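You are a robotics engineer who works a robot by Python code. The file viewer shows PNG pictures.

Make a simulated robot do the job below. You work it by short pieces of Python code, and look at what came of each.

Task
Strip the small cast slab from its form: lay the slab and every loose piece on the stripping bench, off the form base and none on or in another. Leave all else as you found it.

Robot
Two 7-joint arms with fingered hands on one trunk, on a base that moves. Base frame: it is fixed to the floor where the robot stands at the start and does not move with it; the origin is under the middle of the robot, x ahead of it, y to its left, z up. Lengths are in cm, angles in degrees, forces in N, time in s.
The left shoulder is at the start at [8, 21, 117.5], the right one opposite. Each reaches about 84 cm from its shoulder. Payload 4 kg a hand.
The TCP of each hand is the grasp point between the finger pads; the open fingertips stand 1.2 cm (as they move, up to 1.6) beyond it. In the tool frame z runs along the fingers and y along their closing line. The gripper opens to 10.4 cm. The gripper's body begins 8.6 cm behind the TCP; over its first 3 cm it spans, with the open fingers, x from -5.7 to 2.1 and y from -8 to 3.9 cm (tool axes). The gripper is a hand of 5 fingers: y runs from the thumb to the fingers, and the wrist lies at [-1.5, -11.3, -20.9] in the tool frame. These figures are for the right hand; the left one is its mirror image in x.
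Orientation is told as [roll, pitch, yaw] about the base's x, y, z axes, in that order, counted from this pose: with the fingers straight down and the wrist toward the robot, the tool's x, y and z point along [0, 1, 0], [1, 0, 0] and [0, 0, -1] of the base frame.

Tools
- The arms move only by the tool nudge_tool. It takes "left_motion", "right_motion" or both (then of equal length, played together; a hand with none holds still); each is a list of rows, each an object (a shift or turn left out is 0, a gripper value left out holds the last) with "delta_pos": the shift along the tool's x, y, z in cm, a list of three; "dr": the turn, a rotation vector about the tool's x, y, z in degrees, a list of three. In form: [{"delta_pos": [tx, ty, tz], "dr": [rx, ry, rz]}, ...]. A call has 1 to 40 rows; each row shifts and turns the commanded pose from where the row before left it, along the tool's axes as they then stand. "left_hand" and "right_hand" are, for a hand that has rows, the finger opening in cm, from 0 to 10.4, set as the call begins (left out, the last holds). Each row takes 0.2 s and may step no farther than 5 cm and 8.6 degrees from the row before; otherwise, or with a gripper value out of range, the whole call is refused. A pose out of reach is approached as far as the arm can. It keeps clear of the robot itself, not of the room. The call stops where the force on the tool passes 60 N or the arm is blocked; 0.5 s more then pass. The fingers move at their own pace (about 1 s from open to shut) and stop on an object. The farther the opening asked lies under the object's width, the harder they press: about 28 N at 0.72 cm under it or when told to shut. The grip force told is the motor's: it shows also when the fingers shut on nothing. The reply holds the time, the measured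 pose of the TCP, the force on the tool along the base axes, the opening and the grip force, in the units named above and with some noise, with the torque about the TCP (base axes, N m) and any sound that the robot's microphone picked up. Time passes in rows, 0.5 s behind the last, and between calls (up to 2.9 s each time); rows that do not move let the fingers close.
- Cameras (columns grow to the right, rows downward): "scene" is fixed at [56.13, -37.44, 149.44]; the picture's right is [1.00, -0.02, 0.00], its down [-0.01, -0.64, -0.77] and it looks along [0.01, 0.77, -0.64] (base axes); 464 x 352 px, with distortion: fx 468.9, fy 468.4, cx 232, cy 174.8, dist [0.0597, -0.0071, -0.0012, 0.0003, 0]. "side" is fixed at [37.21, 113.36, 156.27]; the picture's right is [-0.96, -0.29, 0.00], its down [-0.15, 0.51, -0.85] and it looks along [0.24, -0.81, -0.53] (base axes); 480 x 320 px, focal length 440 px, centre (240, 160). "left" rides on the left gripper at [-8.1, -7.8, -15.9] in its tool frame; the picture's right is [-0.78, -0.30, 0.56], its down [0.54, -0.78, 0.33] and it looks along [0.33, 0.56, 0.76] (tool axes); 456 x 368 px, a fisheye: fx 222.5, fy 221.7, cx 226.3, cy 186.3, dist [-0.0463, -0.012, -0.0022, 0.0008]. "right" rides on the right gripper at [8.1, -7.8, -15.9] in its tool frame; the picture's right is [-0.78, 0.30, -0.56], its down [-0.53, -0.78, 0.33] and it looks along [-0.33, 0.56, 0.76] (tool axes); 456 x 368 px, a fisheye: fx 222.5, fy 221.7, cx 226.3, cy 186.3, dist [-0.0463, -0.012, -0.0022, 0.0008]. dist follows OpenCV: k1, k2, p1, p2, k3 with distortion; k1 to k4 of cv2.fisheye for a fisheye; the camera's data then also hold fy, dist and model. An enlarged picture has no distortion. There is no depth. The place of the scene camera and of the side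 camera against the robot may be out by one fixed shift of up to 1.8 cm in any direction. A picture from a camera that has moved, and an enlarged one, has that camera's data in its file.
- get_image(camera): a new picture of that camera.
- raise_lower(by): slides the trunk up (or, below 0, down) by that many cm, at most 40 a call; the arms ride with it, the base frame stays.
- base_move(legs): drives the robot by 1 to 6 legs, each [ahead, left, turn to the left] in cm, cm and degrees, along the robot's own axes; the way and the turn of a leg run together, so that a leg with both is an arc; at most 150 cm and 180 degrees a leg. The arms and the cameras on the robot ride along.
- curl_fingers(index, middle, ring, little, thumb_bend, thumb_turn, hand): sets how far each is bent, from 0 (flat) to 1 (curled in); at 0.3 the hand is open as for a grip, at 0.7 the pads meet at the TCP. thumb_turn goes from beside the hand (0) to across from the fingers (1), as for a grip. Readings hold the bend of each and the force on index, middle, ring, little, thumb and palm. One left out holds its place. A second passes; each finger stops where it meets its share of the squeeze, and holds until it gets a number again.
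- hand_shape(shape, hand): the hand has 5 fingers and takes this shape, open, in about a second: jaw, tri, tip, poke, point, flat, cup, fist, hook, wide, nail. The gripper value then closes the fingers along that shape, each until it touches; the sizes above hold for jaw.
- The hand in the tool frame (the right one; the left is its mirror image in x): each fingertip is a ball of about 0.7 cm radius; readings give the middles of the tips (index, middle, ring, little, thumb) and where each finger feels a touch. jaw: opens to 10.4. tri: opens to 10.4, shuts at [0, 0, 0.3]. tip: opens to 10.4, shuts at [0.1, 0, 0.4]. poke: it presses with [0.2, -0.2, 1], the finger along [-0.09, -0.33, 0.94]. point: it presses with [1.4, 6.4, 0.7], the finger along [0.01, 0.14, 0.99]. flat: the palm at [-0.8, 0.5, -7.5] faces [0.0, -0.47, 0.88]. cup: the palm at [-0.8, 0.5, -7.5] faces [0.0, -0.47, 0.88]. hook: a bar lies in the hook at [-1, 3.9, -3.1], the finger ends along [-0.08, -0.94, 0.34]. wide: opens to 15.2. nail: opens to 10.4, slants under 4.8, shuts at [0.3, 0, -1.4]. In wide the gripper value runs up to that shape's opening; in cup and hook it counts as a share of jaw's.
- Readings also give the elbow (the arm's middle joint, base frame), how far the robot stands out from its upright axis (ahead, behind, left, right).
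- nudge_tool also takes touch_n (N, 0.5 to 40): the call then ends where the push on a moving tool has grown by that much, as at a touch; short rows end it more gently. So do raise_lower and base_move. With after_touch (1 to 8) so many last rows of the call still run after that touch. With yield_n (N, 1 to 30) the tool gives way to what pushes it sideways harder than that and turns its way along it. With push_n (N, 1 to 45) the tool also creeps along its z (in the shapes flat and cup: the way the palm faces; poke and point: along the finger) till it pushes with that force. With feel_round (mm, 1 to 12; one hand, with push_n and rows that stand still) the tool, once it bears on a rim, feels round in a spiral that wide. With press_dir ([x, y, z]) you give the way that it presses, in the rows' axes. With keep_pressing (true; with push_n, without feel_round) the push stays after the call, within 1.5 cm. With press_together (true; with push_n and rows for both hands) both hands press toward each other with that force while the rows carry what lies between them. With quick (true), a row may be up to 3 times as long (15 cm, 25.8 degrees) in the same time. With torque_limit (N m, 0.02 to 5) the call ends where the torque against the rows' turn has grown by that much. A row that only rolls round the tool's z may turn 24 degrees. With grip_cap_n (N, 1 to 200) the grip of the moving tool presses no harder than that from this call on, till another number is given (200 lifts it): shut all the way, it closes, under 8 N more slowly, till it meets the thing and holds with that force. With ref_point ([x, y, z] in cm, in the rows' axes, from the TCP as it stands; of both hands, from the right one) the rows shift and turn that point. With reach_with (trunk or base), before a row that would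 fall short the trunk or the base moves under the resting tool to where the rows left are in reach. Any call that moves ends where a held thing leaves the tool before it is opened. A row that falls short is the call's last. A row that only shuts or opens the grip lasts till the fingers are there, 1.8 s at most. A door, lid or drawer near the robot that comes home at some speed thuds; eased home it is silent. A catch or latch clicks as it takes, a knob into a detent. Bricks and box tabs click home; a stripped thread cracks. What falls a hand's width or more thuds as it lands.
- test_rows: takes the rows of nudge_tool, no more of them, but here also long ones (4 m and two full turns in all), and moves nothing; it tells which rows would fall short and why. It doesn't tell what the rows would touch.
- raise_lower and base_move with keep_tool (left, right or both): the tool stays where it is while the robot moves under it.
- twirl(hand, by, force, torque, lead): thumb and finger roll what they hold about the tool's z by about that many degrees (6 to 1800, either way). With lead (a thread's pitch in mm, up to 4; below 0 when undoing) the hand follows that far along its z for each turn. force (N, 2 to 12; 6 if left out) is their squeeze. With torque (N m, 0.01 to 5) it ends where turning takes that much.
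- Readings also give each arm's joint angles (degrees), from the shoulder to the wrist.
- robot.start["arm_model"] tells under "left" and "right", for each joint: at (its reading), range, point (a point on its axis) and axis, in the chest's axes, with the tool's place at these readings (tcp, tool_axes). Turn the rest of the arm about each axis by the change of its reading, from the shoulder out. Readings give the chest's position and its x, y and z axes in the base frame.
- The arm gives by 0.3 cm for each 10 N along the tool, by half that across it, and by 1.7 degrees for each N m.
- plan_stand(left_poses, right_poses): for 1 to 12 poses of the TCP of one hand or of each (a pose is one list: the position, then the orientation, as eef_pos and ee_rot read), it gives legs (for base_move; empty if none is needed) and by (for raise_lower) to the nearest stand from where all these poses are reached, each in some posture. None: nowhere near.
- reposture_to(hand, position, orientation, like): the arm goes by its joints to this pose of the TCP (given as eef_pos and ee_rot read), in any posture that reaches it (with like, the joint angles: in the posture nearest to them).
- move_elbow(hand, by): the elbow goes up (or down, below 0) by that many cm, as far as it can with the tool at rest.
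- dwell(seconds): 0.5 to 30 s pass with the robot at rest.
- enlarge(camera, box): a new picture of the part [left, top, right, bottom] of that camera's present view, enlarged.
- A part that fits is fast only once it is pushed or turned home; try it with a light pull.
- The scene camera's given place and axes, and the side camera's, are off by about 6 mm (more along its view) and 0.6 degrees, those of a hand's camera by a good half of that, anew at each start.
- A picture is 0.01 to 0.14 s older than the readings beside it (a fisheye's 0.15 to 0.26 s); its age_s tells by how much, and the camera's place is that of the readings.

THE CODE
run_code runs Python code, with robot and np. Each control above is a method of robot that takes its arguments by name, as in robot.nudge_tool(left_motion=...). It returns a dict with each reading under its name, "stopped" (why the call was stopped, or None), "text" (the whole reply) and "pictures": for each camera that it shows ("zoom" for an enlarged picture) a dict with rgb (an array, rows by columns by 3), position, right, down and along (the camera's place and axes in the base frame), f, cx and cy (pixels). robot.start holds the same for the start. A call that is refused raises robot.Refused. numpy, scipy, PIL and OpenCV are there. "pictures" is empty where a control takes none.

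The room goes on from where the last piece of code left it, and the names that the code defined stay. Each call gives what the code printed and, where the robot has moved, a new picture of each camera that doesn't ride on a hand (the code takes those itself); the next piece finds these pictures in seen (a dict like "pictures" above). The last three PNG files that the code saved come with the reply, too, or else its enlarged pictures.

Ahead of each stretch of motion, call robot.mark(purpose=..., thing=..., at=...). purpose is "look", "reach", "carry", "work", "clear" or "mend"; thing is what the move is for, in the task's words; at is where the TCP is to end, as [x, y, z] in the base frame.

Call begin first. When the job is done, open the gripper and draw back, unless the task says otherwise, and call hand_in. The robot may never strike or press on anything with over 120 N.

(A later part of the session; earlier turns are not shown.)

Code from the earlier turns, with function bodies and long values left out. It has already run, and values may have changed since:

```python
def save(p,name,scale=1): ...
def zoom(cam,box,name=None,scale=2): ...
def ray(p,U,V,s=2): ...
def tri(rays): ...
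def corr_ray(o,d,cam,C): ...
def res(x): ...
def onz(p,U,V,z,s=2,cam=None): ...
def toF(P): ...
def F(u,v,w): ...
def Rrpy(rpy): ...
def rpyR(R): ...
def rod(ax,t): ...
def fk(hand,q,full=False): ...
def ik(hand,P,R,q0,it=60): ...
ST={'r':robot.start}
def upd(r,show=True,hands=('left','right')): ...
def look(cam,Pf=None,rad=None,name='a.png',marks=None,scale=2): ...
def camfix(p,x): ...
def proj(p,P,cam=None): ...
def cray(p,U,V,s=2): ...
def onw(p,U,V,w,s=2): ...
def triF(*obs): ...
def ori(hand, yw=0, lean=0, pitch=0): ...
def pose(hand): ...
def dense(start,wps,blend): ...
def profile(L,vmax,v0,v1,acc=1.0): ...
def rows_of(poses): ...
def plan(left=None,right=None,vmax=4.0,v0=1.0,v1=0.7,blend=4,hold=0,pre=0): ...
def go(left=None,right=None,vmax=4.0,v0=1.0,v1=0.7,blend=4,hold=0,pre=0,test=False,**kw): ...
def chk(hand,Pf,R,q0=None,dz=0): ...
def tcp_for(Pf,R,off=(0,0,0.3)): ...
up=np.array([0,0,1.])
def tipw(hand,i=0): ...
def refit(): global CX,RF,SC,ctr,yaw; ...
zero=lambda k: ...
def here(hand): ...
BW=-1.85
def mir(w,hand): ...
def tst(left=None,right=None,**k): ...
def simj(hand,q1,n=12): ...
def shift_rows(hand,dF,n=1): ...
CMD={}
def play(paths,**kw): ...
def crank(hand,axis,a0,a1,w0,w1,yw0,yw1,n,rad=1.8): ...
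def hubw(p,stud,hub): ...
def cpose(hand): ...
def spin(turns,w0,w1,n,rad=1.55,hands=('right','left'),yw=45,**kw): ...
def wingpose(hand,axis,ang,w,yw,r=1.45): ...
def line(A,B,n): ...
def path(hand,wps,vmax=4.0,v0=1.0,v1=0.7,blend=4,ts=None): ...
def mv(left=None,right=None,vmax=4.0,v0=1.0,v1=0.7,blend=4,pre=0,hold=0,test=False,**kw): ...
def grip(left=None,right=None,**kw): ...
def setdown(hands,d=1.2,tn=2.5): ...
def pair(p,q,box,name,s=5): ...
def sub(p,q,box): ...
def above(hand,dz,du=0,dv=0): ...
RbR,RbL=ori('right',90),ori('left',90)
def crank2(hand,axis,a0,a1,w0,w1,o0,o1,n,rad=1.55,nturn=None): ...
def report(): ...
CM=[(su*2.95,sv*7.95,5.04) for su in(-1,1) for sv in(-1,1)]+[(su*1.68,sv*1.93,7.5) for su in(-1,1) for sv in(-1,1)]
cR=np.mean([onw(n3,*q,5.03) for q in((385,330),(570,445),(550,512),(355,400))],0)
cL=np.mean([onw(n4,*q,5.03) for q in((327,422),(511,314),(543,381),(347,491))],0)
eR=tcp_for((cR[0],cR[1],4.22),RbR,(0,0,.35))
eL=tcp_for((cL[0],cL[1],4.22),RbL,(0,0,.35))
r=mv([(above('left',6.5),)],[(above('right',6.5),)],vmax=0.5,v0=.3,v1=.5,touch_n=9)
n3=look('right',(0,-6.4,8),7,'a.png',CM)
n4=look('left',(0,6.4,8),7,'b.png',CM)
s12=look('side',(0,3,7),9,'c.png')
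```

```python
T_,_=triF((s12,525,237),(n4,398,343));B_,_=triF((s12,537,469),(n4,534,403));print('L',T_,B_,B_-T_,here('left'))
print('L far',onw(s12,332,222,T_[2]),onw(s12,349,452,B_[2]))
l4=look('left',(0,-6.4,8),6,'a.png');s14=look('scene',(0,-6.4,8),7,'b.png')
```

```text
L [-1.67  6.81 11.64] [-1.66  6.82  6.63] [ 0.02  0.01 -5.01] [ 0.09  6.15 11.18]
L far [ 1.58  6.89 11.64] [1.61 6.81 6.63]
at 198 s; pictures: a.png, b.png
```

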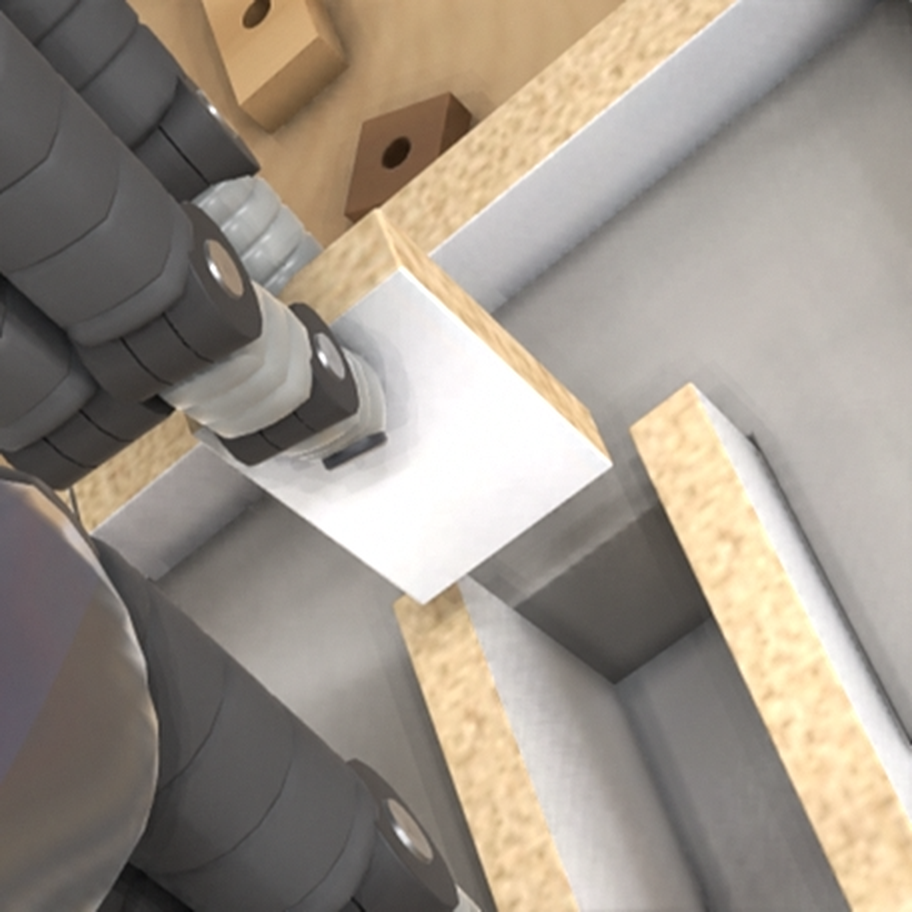

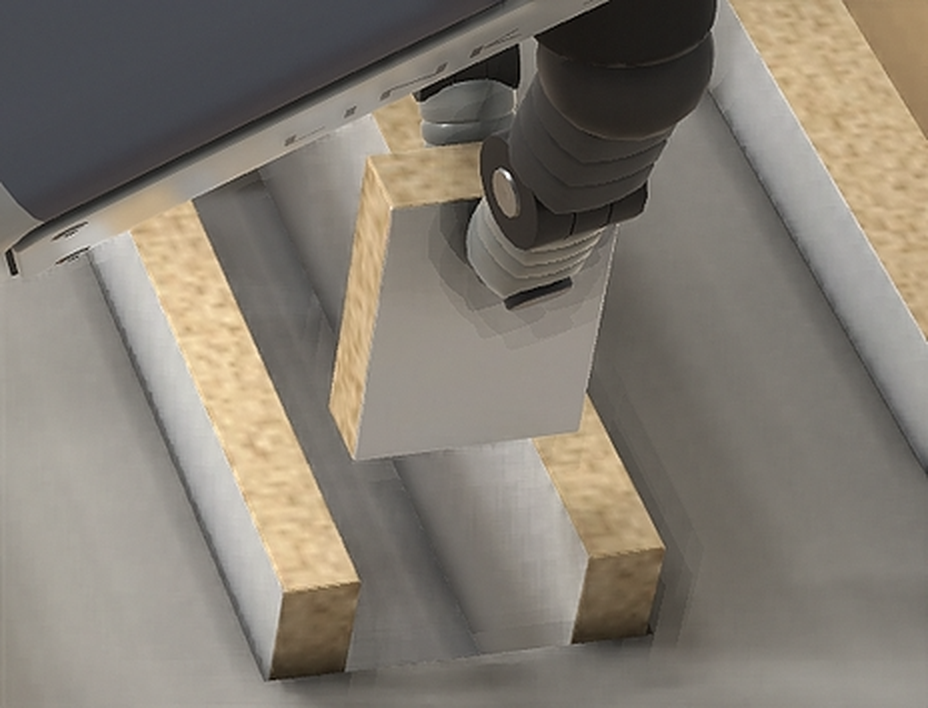

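```python
T_,_=triF((s14,392,208),(n3,483,350));B_,_=triF((s14,356,459),(n3,343,414));print('R',T_,B_,B_-T_,here('right'))
dR=here('right')[2]-B_[2];tilt=np.degrees(np.arctan2((B_-T_)[1],5));print(dR,tilt)
if abs(tilt)<5:
    tR=np.array([-4,-26,BW+dR]);tL=np.array([-4,26,BW+4.55])
    robot.mark(purpose='carry',thing='end boards of the box-out',at=list(F(*tR)))
    r=mv(left=[((-3.5,25,12.5),ori('left',78),5),(tL+0.5*up,ori('left',72))],right=[((-3.5,-25,12.5),ori('right',78),5),(tR+0.5*up,ori('right',72))],v1=0.5)
    if r:
        r=setdown(['left','right'],0.6,2.5)
        n3=look('right',tR-2*up,7,'a.png');n4=look('left',tL-2*up,7,'b.png');s12=look('side',tL-2*up,8,'c.png')
```

```text
R [-1.95 -7.21 11.82] [-1.88 -7.23  6.91] [ 0.07 -0.02 -4.91] [ 0.12 -6.5  11.41]
4.504059910974561 -0.24088101553834992
t 201.1 stopped None
  left F-pos [-3.83 25.95  3.6 ] rot [  0.1   0.5 -63.3] force [0.03 0.2  0.6 ] mom [0.   0.03 0.  ] w 0.44 grip 21.9 [21.6, 0.1, 0.0, 0.0, 21.6, 0.1] q [67.1, 70.3, -108.4, 79.0, 110.5, -52.1, -73.3]
  right F-pos [ -4.07 -25.91   2.98] rot [ 0.1  0.1 80.9] force [ 0.3  -0.05  0.2 ] mom [ 0.03 -0.01 -0.01] w 0.62 grip 22.1 [20.4, 0.0, 0.1, 0.0, 20.5, 0.1] q [21.8, 22.2, 3.9, 79.7, 36.4, -103.9, -88.8]
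  >> left joints allow a turn about the tool's z of: [130.0, -30.0] | right joints allow a turn about the tool's z of: [280.0, -130.0]
t 202.1 stopped stopped in row 2 (right hand): the force on the tool changed by as much as was asked; the commanded pose now lies on the row's line, as far along as the tool got
  left F-pos [-3.95 25.96  3.32] rot [  0.    0.5 -63.3] force [-0.21  0.64  0.6 ] mom [ 0.02 -0.   -0.01] w 0.44 grip 21.9 [21.6, 0.1, 0.0, 0.1, 21.6, 0.0] q [67.2, 69.8, -108.4, 78.8, 110.1, -52.1, -73.4]
  right F-pos [ -4.04 -26.04   2.74] rot [ 0.1  0.1 80.9] force [-0.14 -0.28  0.1 ] mom [ 0.    0.01 -0.04] w 0.62 grip 21.9 [20.7, 0.0, 0.0, 0.0, 20.6, 0.0] q [21.8, 22.1, 3.9, 79.5, 36.4, -103.7, -88.9]
  >> left joints allow a turn about the tool's z of: [130.0, -30.0] | right joints allow a turn about the tool's z of: [280.0, -130.0] | stopped in row 2 (right hand): the force on the tool changed by as much as was asked; the commanded pose now lies on the row's line, as far along as the tool got
at 202 s; pictures: scene, side, a.png, b.png, c.png
```

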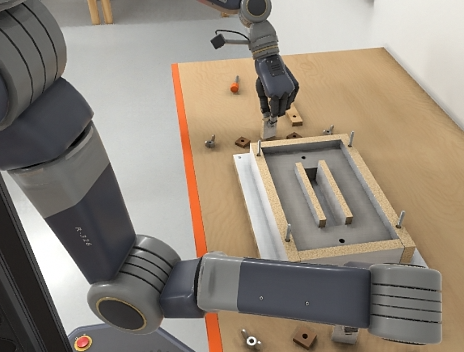

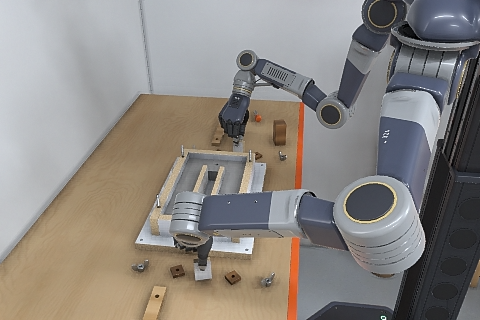

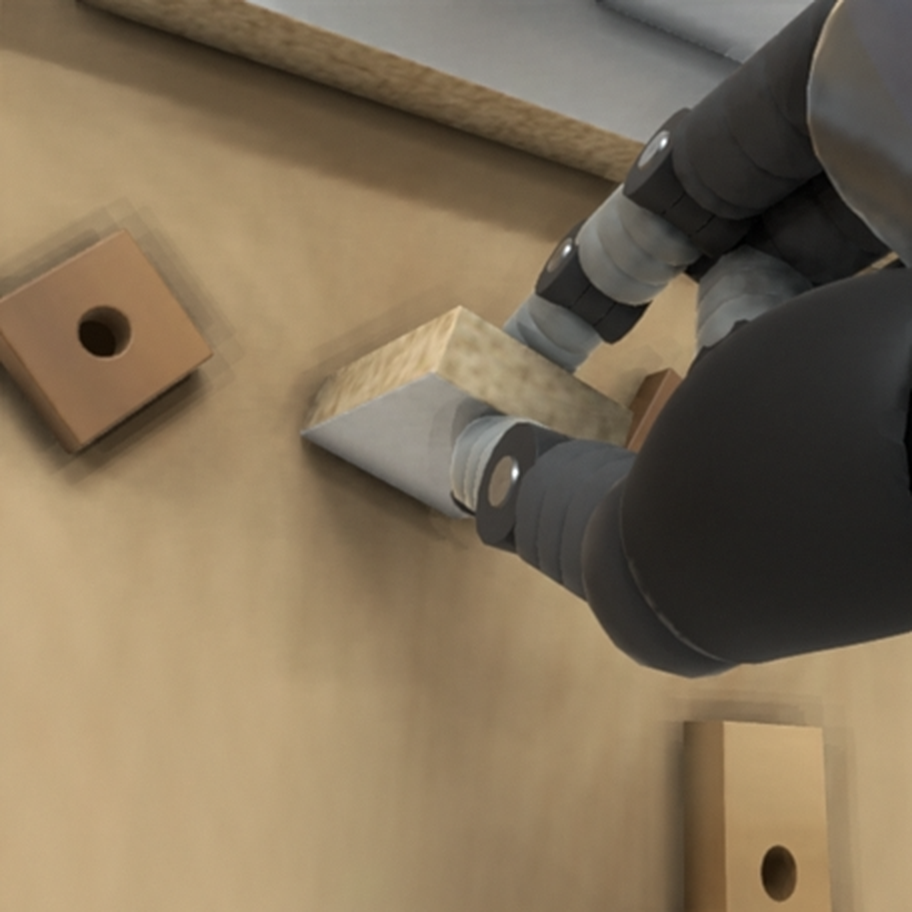

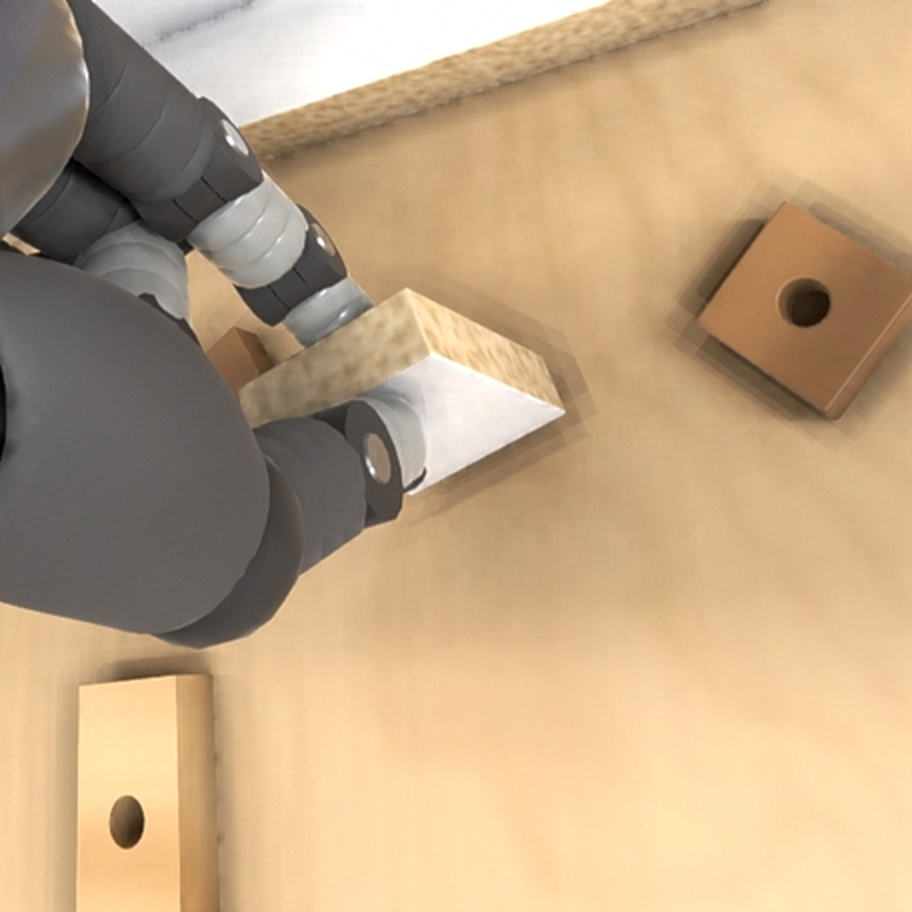

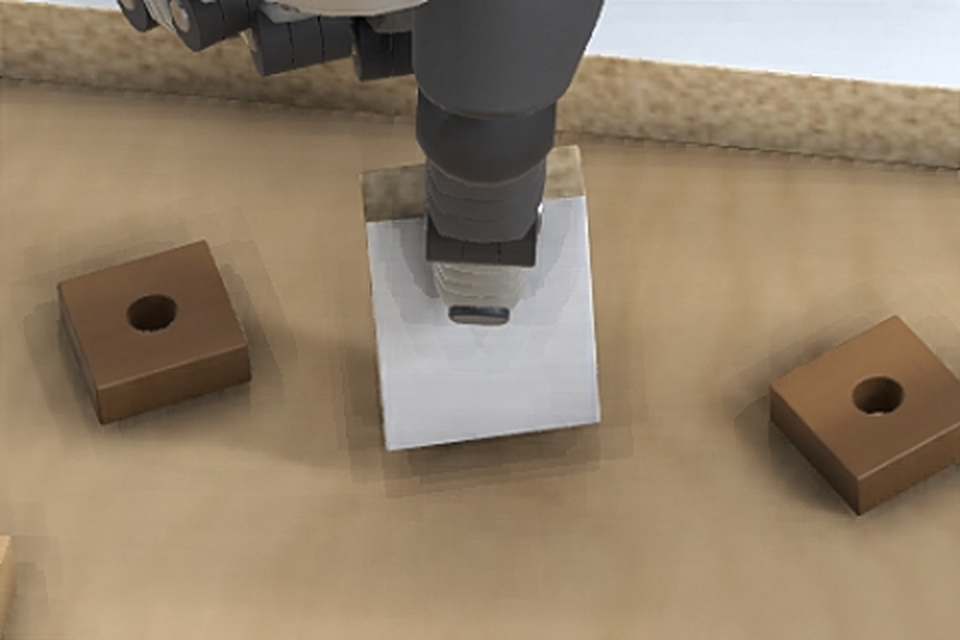

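```python
r=setdown(['left'],0.85,2.5)
robot.mark(purpose='clear',thing='end boards of the box-out',at=list(F(*above('right',5))))
r=grip(3.6,3.6)
n3=look('right',tR-2*up,7,'a.png');n4=look('left',tL-2*up,7,'b.png')
s12=look('scene',(0,0,4),12,'c.png')
```

```text
t 203.6 stopped stopped in row 3 (left hand): the force on the tool changed by as much as was asked; the commanded pose now lies on the row's line, as far along as the tool got
  left F-pos [-4.06 26.09  2.62] rot [  0.1   0.5 -63.3] force [-0.69  0.11 -0.7 ] mom [0.01 0.03 0.03] w 0.45 grip 21.7 [21.9, 0.0, 0.0, 0.0, 22.0, 0.0] q [67.1, 68.8, -108.5, 77.8, 109.7, -52.0, -74.3]
  >> left joints allow a turn about the tool's z of: [120.0, -30.0] | stopped in row 3 (left hand): the force on the tool changed by as much as was asked; the commanded pose now lies on the row's line, as far along as the tool got
t 205.3 stopped None
  left F-pos [-4.05 26.09  2.62] rot [  0.1   0.5 -63.3] force [ 0.45 -0.37  0.3 ] mom [ 0.04  0.   -0.05] w 3.8 grip 0.0 [0.0, 0.1, 0.0, 0.0, 0.0, 0.0] q [67.1, 68.8, -108.5, 77.8, 109.7, -52.0, -74.3]
  right F-pos [ -4.06 -25.94   2.6 ] rot [ 0.1  0.1 80.9] force [ 0.03  0.2  -0.7 ] mom [-0.02  0.    0.  ] w 3.82 grip 0.2 [0.0, 0.1, 0.0, 0.1, 0.0, 0.0] q [21.7, 22.1, 3.9, 79.4, 36.4, -103.6, -88.9]
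  >> left joints allow a turn about the tool's z of: [120.0, -30.0] | right joints allow a turn about the tool's z of: [280.0, -130.0]
at 205 s; pictures: scene, side, a.png, b.png, c.png
```

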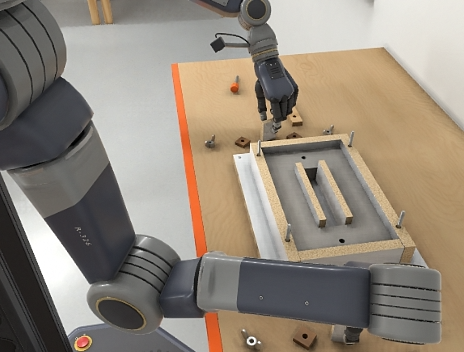

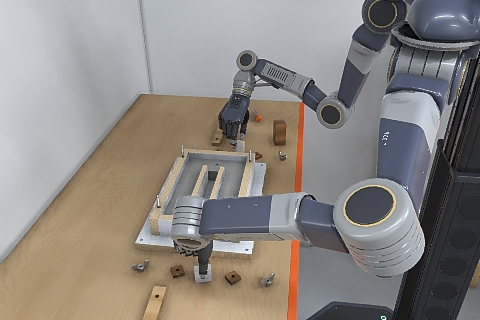

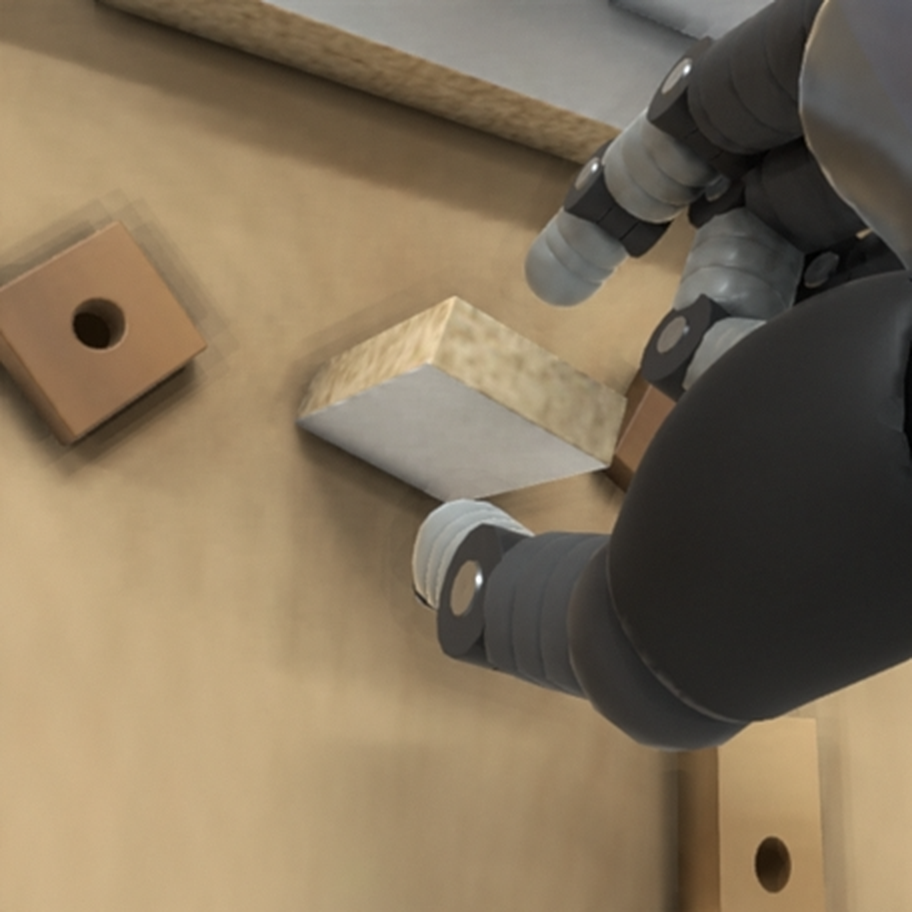

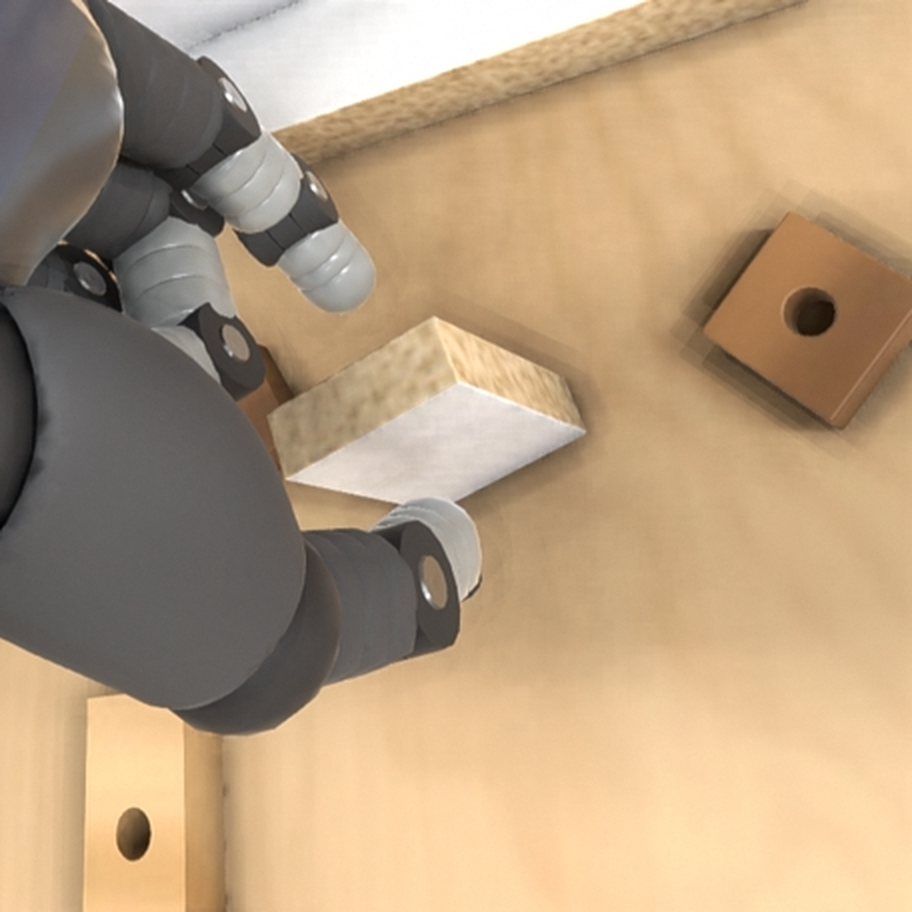

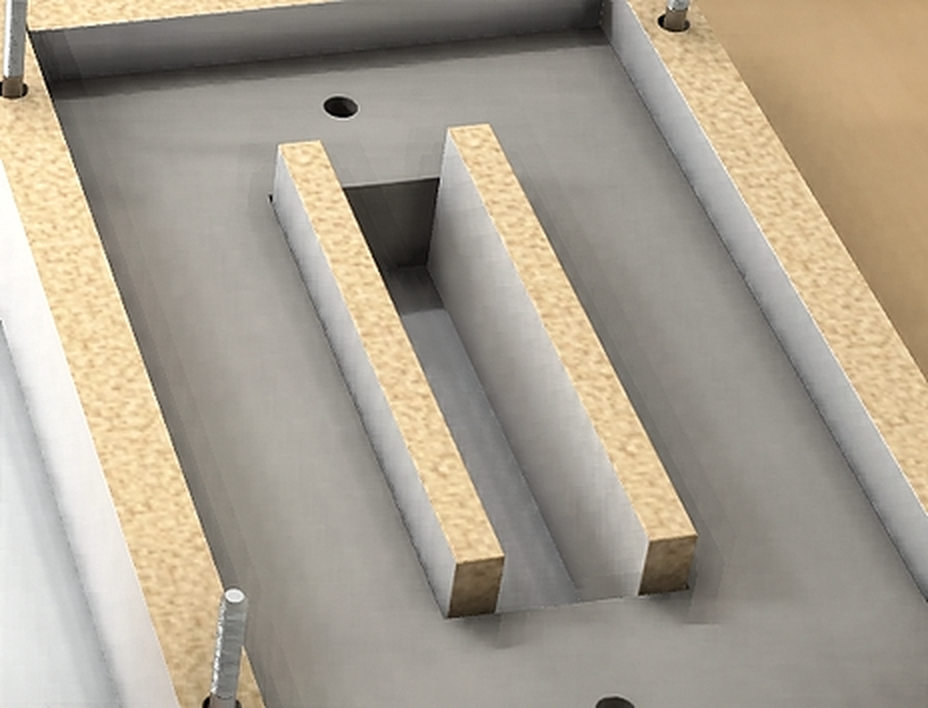

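```python
for nm,qs in {'near':((277,145),(319,141),(503,557),(455,562)),'far':((447,128),(490,125),(696,535),(648,540))}.items(): print(nm,np.array([onw(s12,*q,5.03)[:2] for q in qs]).round(2).tolist())
R0R,R0L=ori('right',0),ori('left',0)
fR=tcp_for((2.35,0,4.22),R0R,(0,0,.35));fL=tcp_for((-2.35,0,4.22),R0L,(0,0,.35))
robot.mark(purpose='reach',thing='far long board of the box-out',at=list(F(*fR)))
r=mv(left=[(above('left',6),None,3),((-3,25,12.5),ori('left',35))],right=[(above('right',8),None,4),(fR+[0,-5,7.5],ori('right',8),4),(fR+2.2*up,R0R)],right_hand=2.8)
if r: n3=look('right',(2.3,0,5),9,'a.png',CM[:4]);s12=look('side',(-4,-26,0),9,'b.png')
```

```text
near [[-2.98, 7.96], [-1.82, 7.95], [-1.8, -7.92], [-2.96, -7.9]]
far [[1.75, 7.94], [2.94, 7.88], [2.91, -7.96], [1.74, -7.93]]
t 209.6 stopped None
  left F-pos [-2.93 25.07 12.16] rot [ -0.4  -0.2 -26.4] force [ 0.25 -0.34  0.9 ] mom [ 0.01  0.02 -0.04] w 3.8 grip 0.0 [0.0, 0.0, 0.0, 0.0, 0.1, 0.1] q [70.7, 89.7, -114.4, 102.6, 87.2, -29.1, -4.4]
  right F-pos [ 2.15 -0.25  7.  ] rot [0.3 0.2 8.9] force [ 0.2  -0.03 -0.2 ] mom [0.02 0.01 0.  ] w 2.96 grip 0.0 [0.0, 0.1, 0.0, 0.0, 0.0, 0.1] q [-23.7, 23.4, -9.9, 86.4, -15.9, -78.3, 33.1]
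  >> left joints allow a turn about the tool's z of: [0.0, 0.0] | right joints allow a turn about the tool's z of: [120.0, -160.0]
at 210 s; pictures: scene, side, a.png, b.png
```

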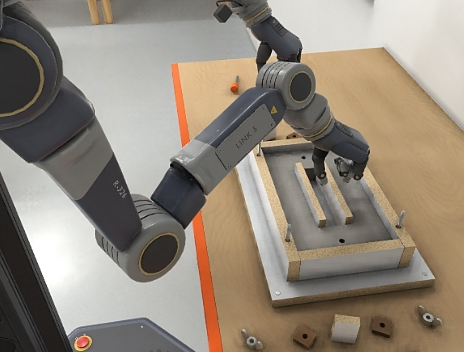

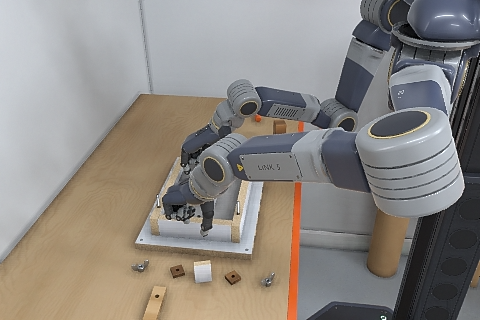

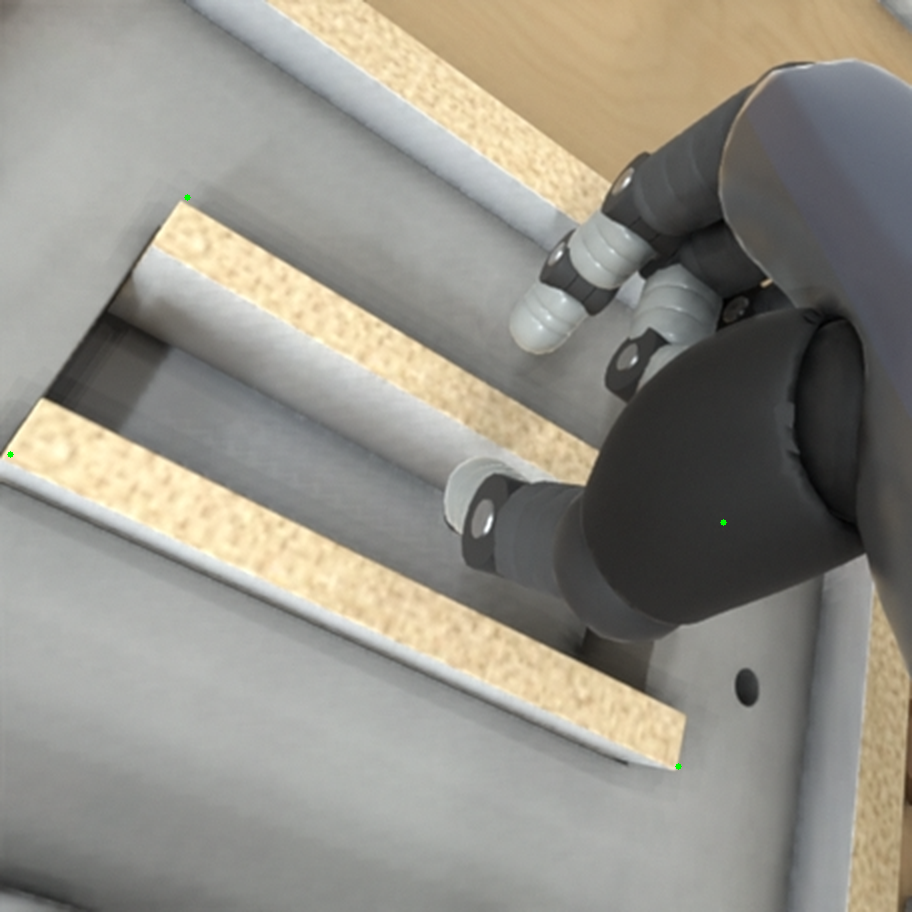

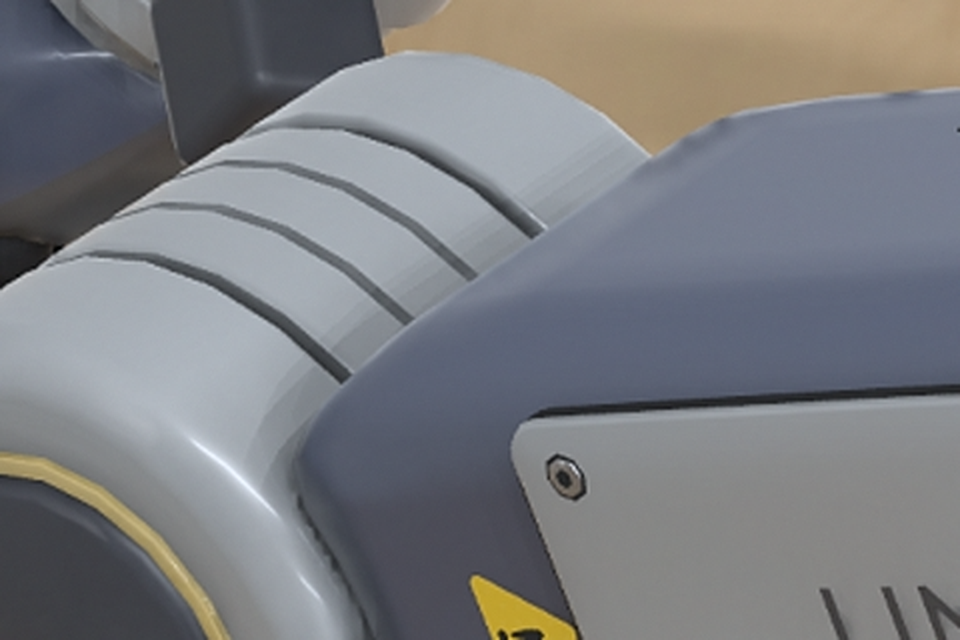

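```python
print(toF(ST['r']['left_elbow']))
fR=tcp_for((2.33,0.0,4.2),R0R,(0,0,.35))
r=mv(None,[(fR,R0R)],vmax=0.6,v0=.6,v1=.4,touch_n=4)
if r and r['stopped'] is None:
    r=grip(None,0.0,grip_cap_n=25);print(r['right_fingertips'])
    robot.mark(purpose='work',thing='far long board of the box-out',at=list(F(*above('right',0,-0.9))))
    r=mv(None,[(above('right',0.1,-0.9),)],vmax=0.25,v0=.25,v1=.25,touch_n=15)
n3=look('right',(2.3,0,5),9,'a.png',CM[:4]);s12=look('scene',(1,-3,4),9,'b.png',CM[:4])
```

```text
[-33.59  49.32  45.24]
t 211.0 stopped None
  right F-pos [2.39 0.11 4.58] rot [ 0.1 -0.3  8.9] force [ 0.87 -0.24 -1.  ] mom [-0.03  0.03  0.  ] w 2.96 grip 0.1 [0.1, 0.1, 0.0, 0.1, 0.1, 0.1] q [-23.9, 22.1, -10.1, 83.1, -16.9, -73.7, 34.9]
  >> right joints allow a turn about the tool's z of: [110.0, -150.0]
t 212.7 stopped None
  right F-pos [2.38 0.09 4.58] rot [ 0.1 -0.3  8.8] force [ 0.03  0.2  -0.1 ] mom [ 0.01 -0.04 -0.03] w 0.74 grip 25.4 [23.0, 0.0, 0.0, 0.0, 23.3, 0.0] q [-23.9, 22.1, -10.1, 83.1, -17.0, -73.7, 34.9]
  >> right joints allow a turn about the tool's z of: [110.0, -150.0]
[[0.07, 0.91, 0.42], [-0.86, -0.38, -5.29], [-2.54, -0.67, -6.03], [-3.52, -0.83, -6.67], [-0.02, -1.1, 0.16]]
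t 213.9 stopped None
  right F-pos [1.65 0.08 4.82] rot [ 0.1 -0.4  8.8] force [ 0.71 -1.32 -0.7 ] mom [ 0.01 -0.03 -0.01] w 0.7 grip 25.0 [23.1, 0.0, 0.1, 0.0, 22.6, 0.1] q [-24.3, 20.9, -10.4, 84.8, -17.5, -74.5, 35.5]
  >> right joints allow a turn about the tool's z of: [120.0, -150.0]
at 214 s; pictures: scene, side, a.png, b.png
```

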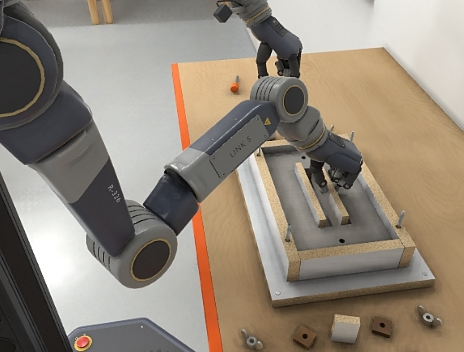

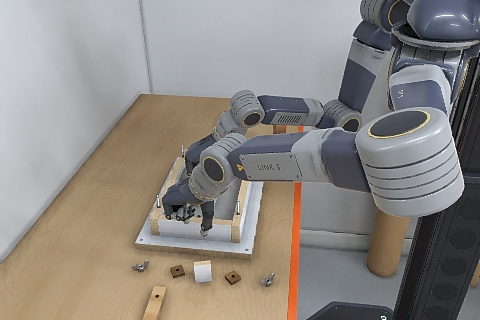

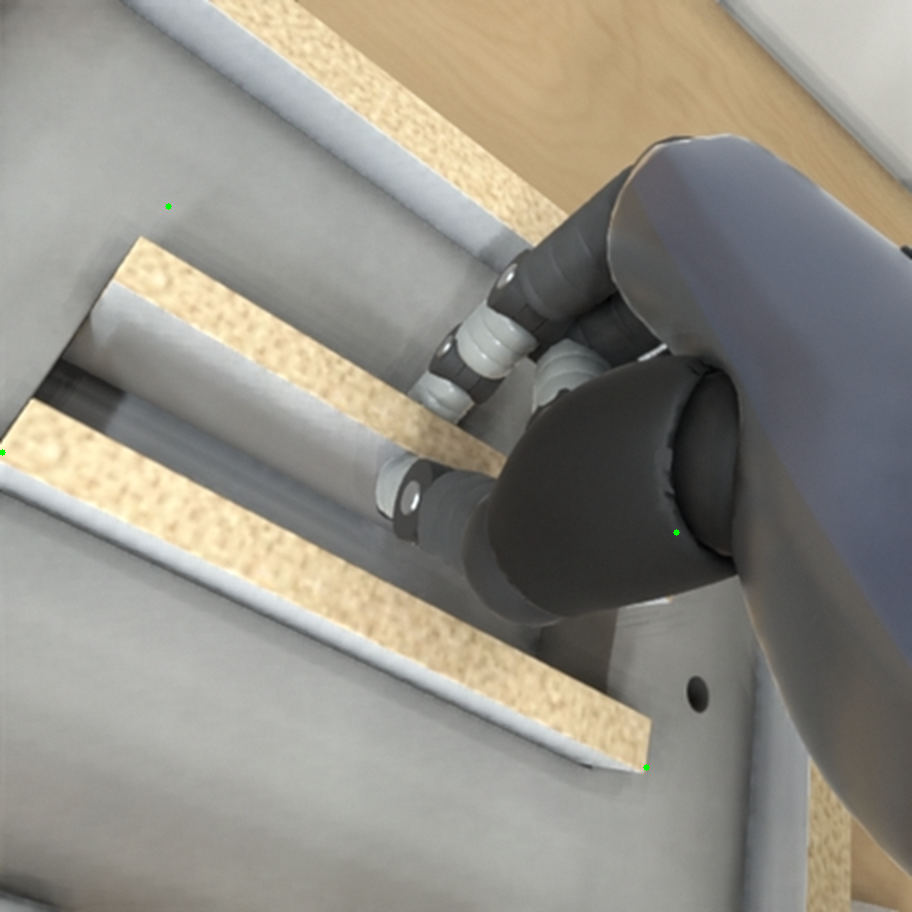

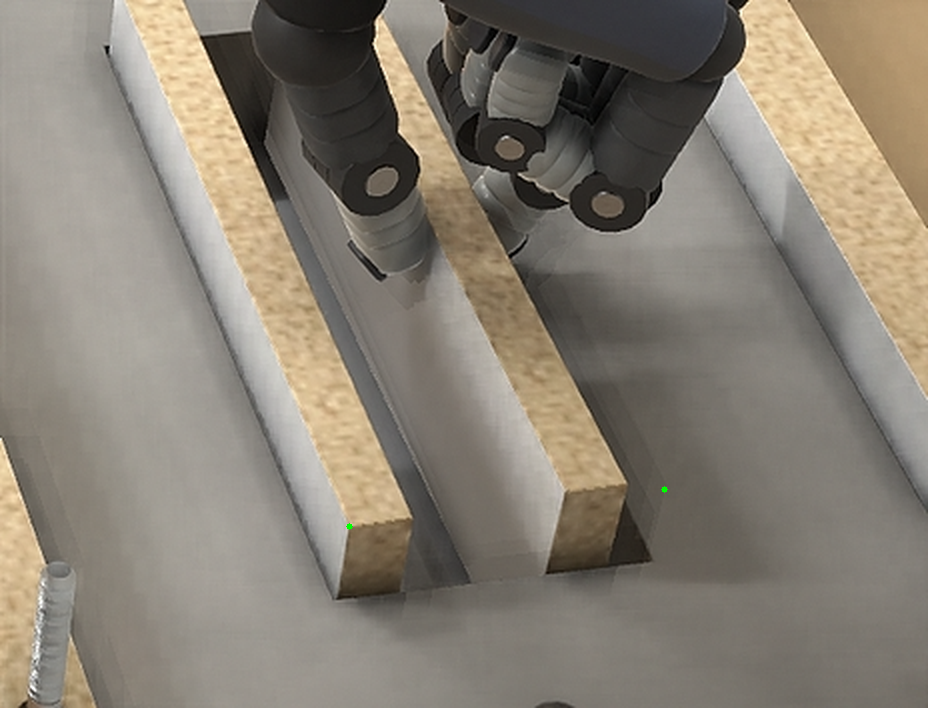

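```python
robot.mark(purpose='work',thing='far long board of the box-out',at=list(F(*above('right',6.5))))
r=mv(None,[(above('right',6.5),)],vmax=0.5,v0=.3,v1=.5,touch_n=9)
robot.mark(purpose='reach',thing='near long board of the box-out',at=list(F(*fL)))
r=upd(robot.move_elbow(hand='left',by=-24));print(toF(r['left_elbow']));CMD.pop('left',None)
n3=look('right',(1.6,0,9),10,'a.png');s12=look('scene',(1.6,0,9),11,'b.png');l4=look('left',(1.6,0,9),10,'c.png')
```

```text
t 217.2 stopped None
  right F-pos [ 1.36  0.11 11.24] rot [ 0.  -0.3  8.8] force [0.52 0.12 0.4 ] mom [0.01 0.03 0.03] w 0.65 grip 25.0 [23.0, 0.1, 0.0, 0.1, 23.2, 0.1] q [-24.8, 26.2, -10.1, 91.5, -16.1, -85.9, 32.0]
  >> right joints allow a turn about the tool's z of: [140.0, -180.0]
t 219.0 stopped None
  left F-pos [-2.8  25.02 12.22] rot [ -0.2  -0.2 -26.1] force [ 0.18 -0.13  0.1 ] mom [ 0.02  0.02 -0.03] w 3.8 grip 0.1 [0.1, 0.1, 0.1, 0.1, 0.0, 0.0] q [74.2, 41.2, -73.6, 102.6, 56.8, -75.8, -22.6]
  right F-pos [ 1.38  0.08 11.24] rot [ 0.  -0.3  8.8] force [-0.95 -0.26 -1.1 ] mom [-0.02 -0.01  0.  ] w 0.66 grip 25.1 [23.3, 0.1, 0.0, 0.0, 23.3, 0.1] q [-24.8, 26.2, -10.1, 91.4, -16.1, -86.0, 32.1]
[-38.28  39.71  21.75]
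at 219 s; pictures: scene, side, a.png, b.png, c.png
```

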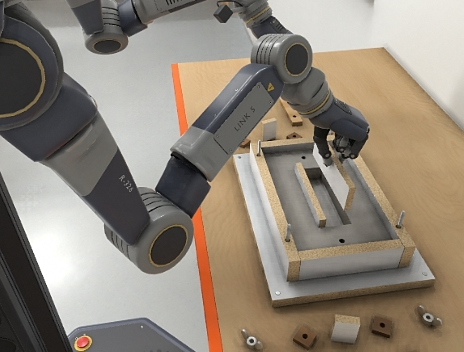

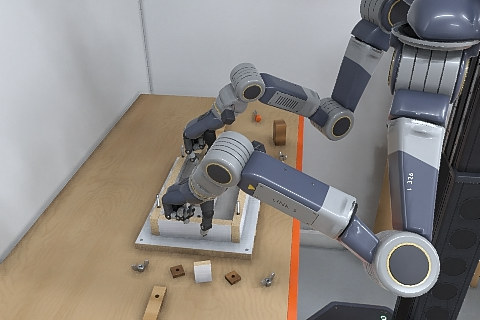

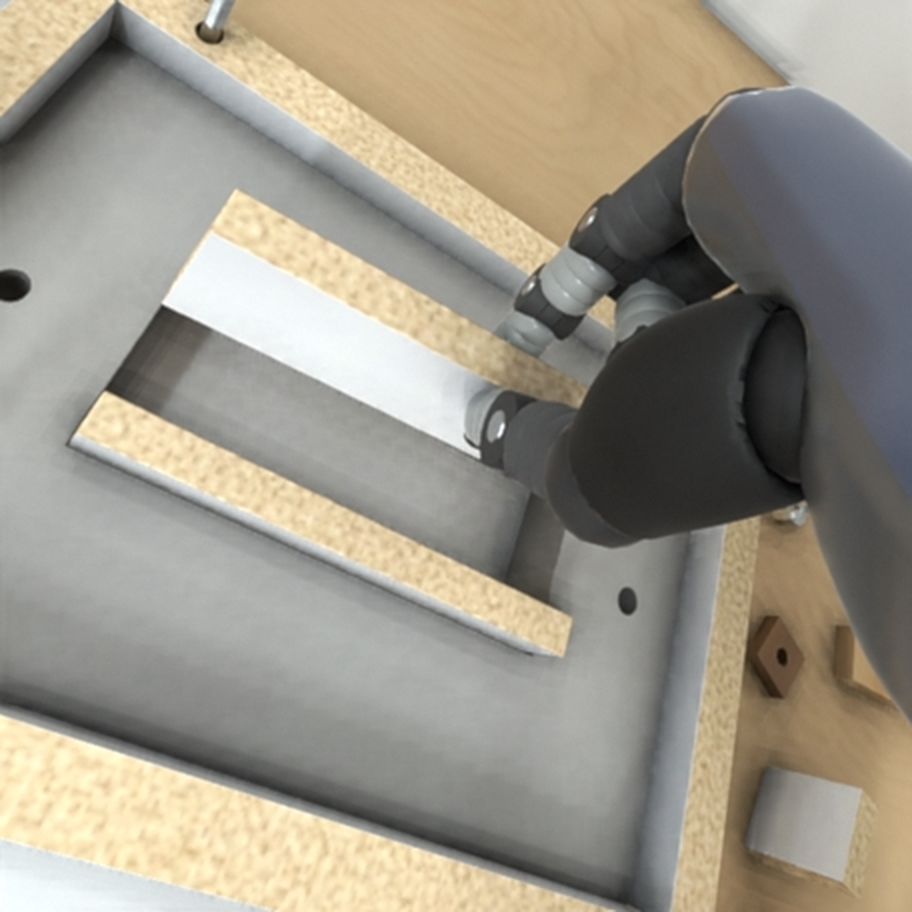

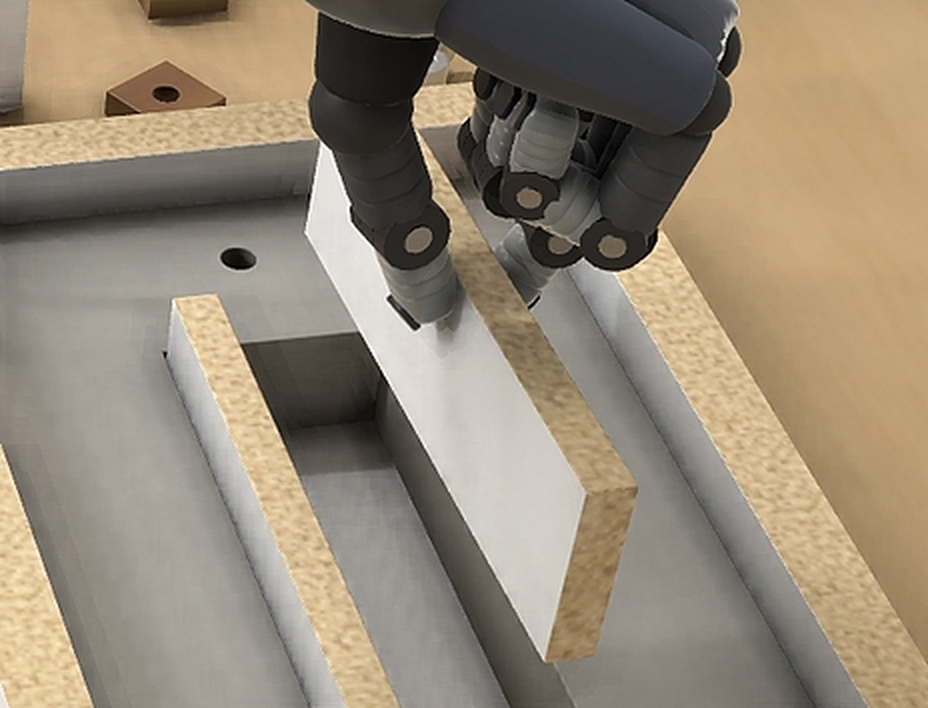

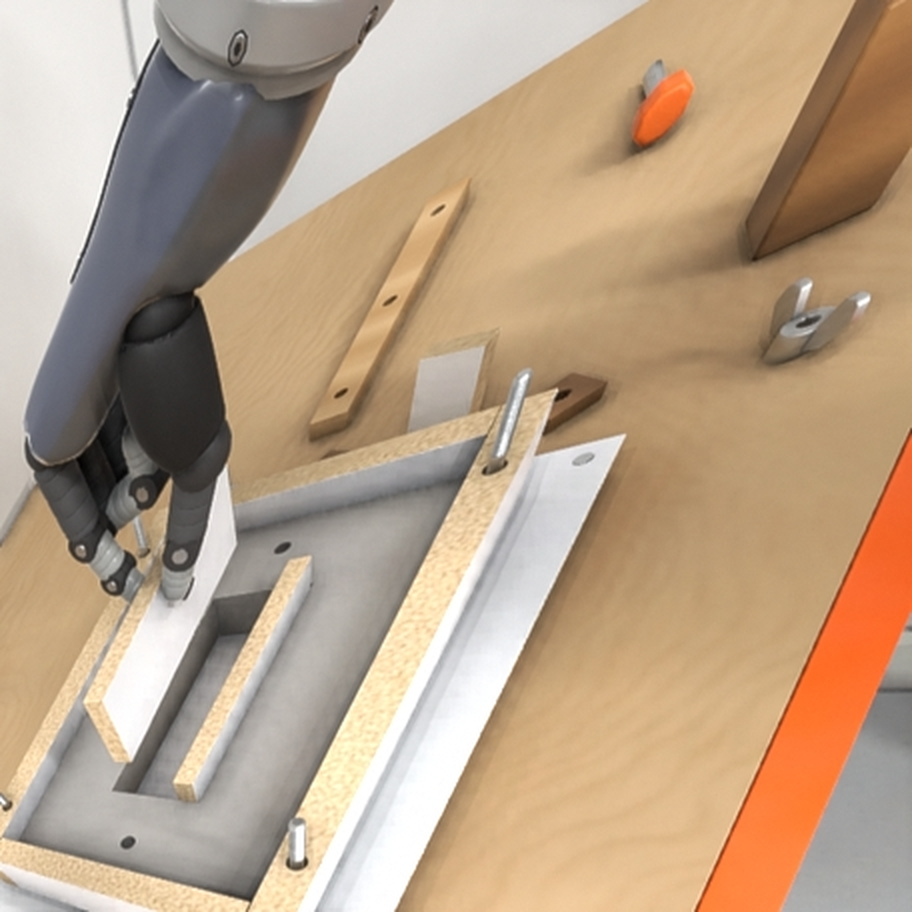

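```python
T_,_=triF((n3,212,232),(l4,102,700));B_,_=triF((n3,161,305),(l4,130,758),(s12,305,233));B2,_=triF((s12,547,662),(l4,236,541));print(T_,B_,B2,here('right'))
dR=here('right')[2]-(B_[2]+B2[2])/2;print(dR)
tR=np.array([-9.5,-37.3,BW+dR])
robot.mark(purpose='carry',thing='far long board of the box-out',at=list(F(*tR)))
r=mv(left=[((-2.6,16,12.5),ori('left',20),4),(fL+[0,2,6.5],ori('left',3),3),(fL+2.2*up,R0L)],right=[((0,-21,12.5),None,6),((-9.3,-37,11),None,4),(tR+0.7*up,R0R)],v1=0.5,left_hand=2.8)
if r:
    r=setdown(['right'],1.0,2.5)
    n3=look('right',tR-2*up,11,'a.png');n4=look('left',(-2.3,0,5),9,'b.png',CM[:4])
```

```text
[ 0.45  8.18 11.89] [0.39 8.02 6.87] [ 1.15 -7.96  6.87] [ 1.38  0.08 11.24]
4.377757360687866
t 223.2 stopped None
  left F-pos [-2.49  0.01  6.78] rot [0.1 0.2 8.6] force [-0.08  0.11 -0.5 ] mom [ 0.01  0.02 -0.02] w 2.76 grip 0.0 [0.0, 0.1, 0.0, 0.0, 0.1, 0.0] q [17.3, 33.6, -73.1, 95.4, 1.2, -84.8, 58.5]
  right F-pos [ -9.55 -37.33   3.39] rot [-0.2  0.2  8.9] force [0.3  0.66 0.1 ] mom [0.02 0.03 0.02] w 0.66 grip 25.4 [23.1, 0.0, 0.0, 0.0, 23.1, 0.0] q [20.8, 0.7, 19.9, 104.9, 23.1, -76.9, -40.0]
  >> left joints allow a turn about the tool's z of: [210.0, -60.0] | right joints allow a turn about the tool's z of: [230.0, -70.0]
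t 224.7 stopped stopped in row 4 (right hand): the force on the tool changed by as much as was asked; the commanded pose now lies on the row's line, as far along as the tool got
  right F-pos [ -9.43 -37.31   2.78] rot [-0.2  0.3  8.9] force [-0.05 -0.3   0.4 ] mom [0.02 0.05 0.05] w 0.66 grip 25.0 [23.1, 0.1, 0.1, 0.0, 23.2, 0.0] q [20.7, 0.4, 19.8, 104.0, 23.3, -75.7, -40.2]
  >> right joints allow a turn about the tool's z of: [230.0, -190.0] | stopped in row 4 (right hand): the force on the tool changed by as much as was asked; the commanded pose now lies on the row's line, as far along as the tool got
at 225 s; pictures: scene, side, a.png, b.png
```

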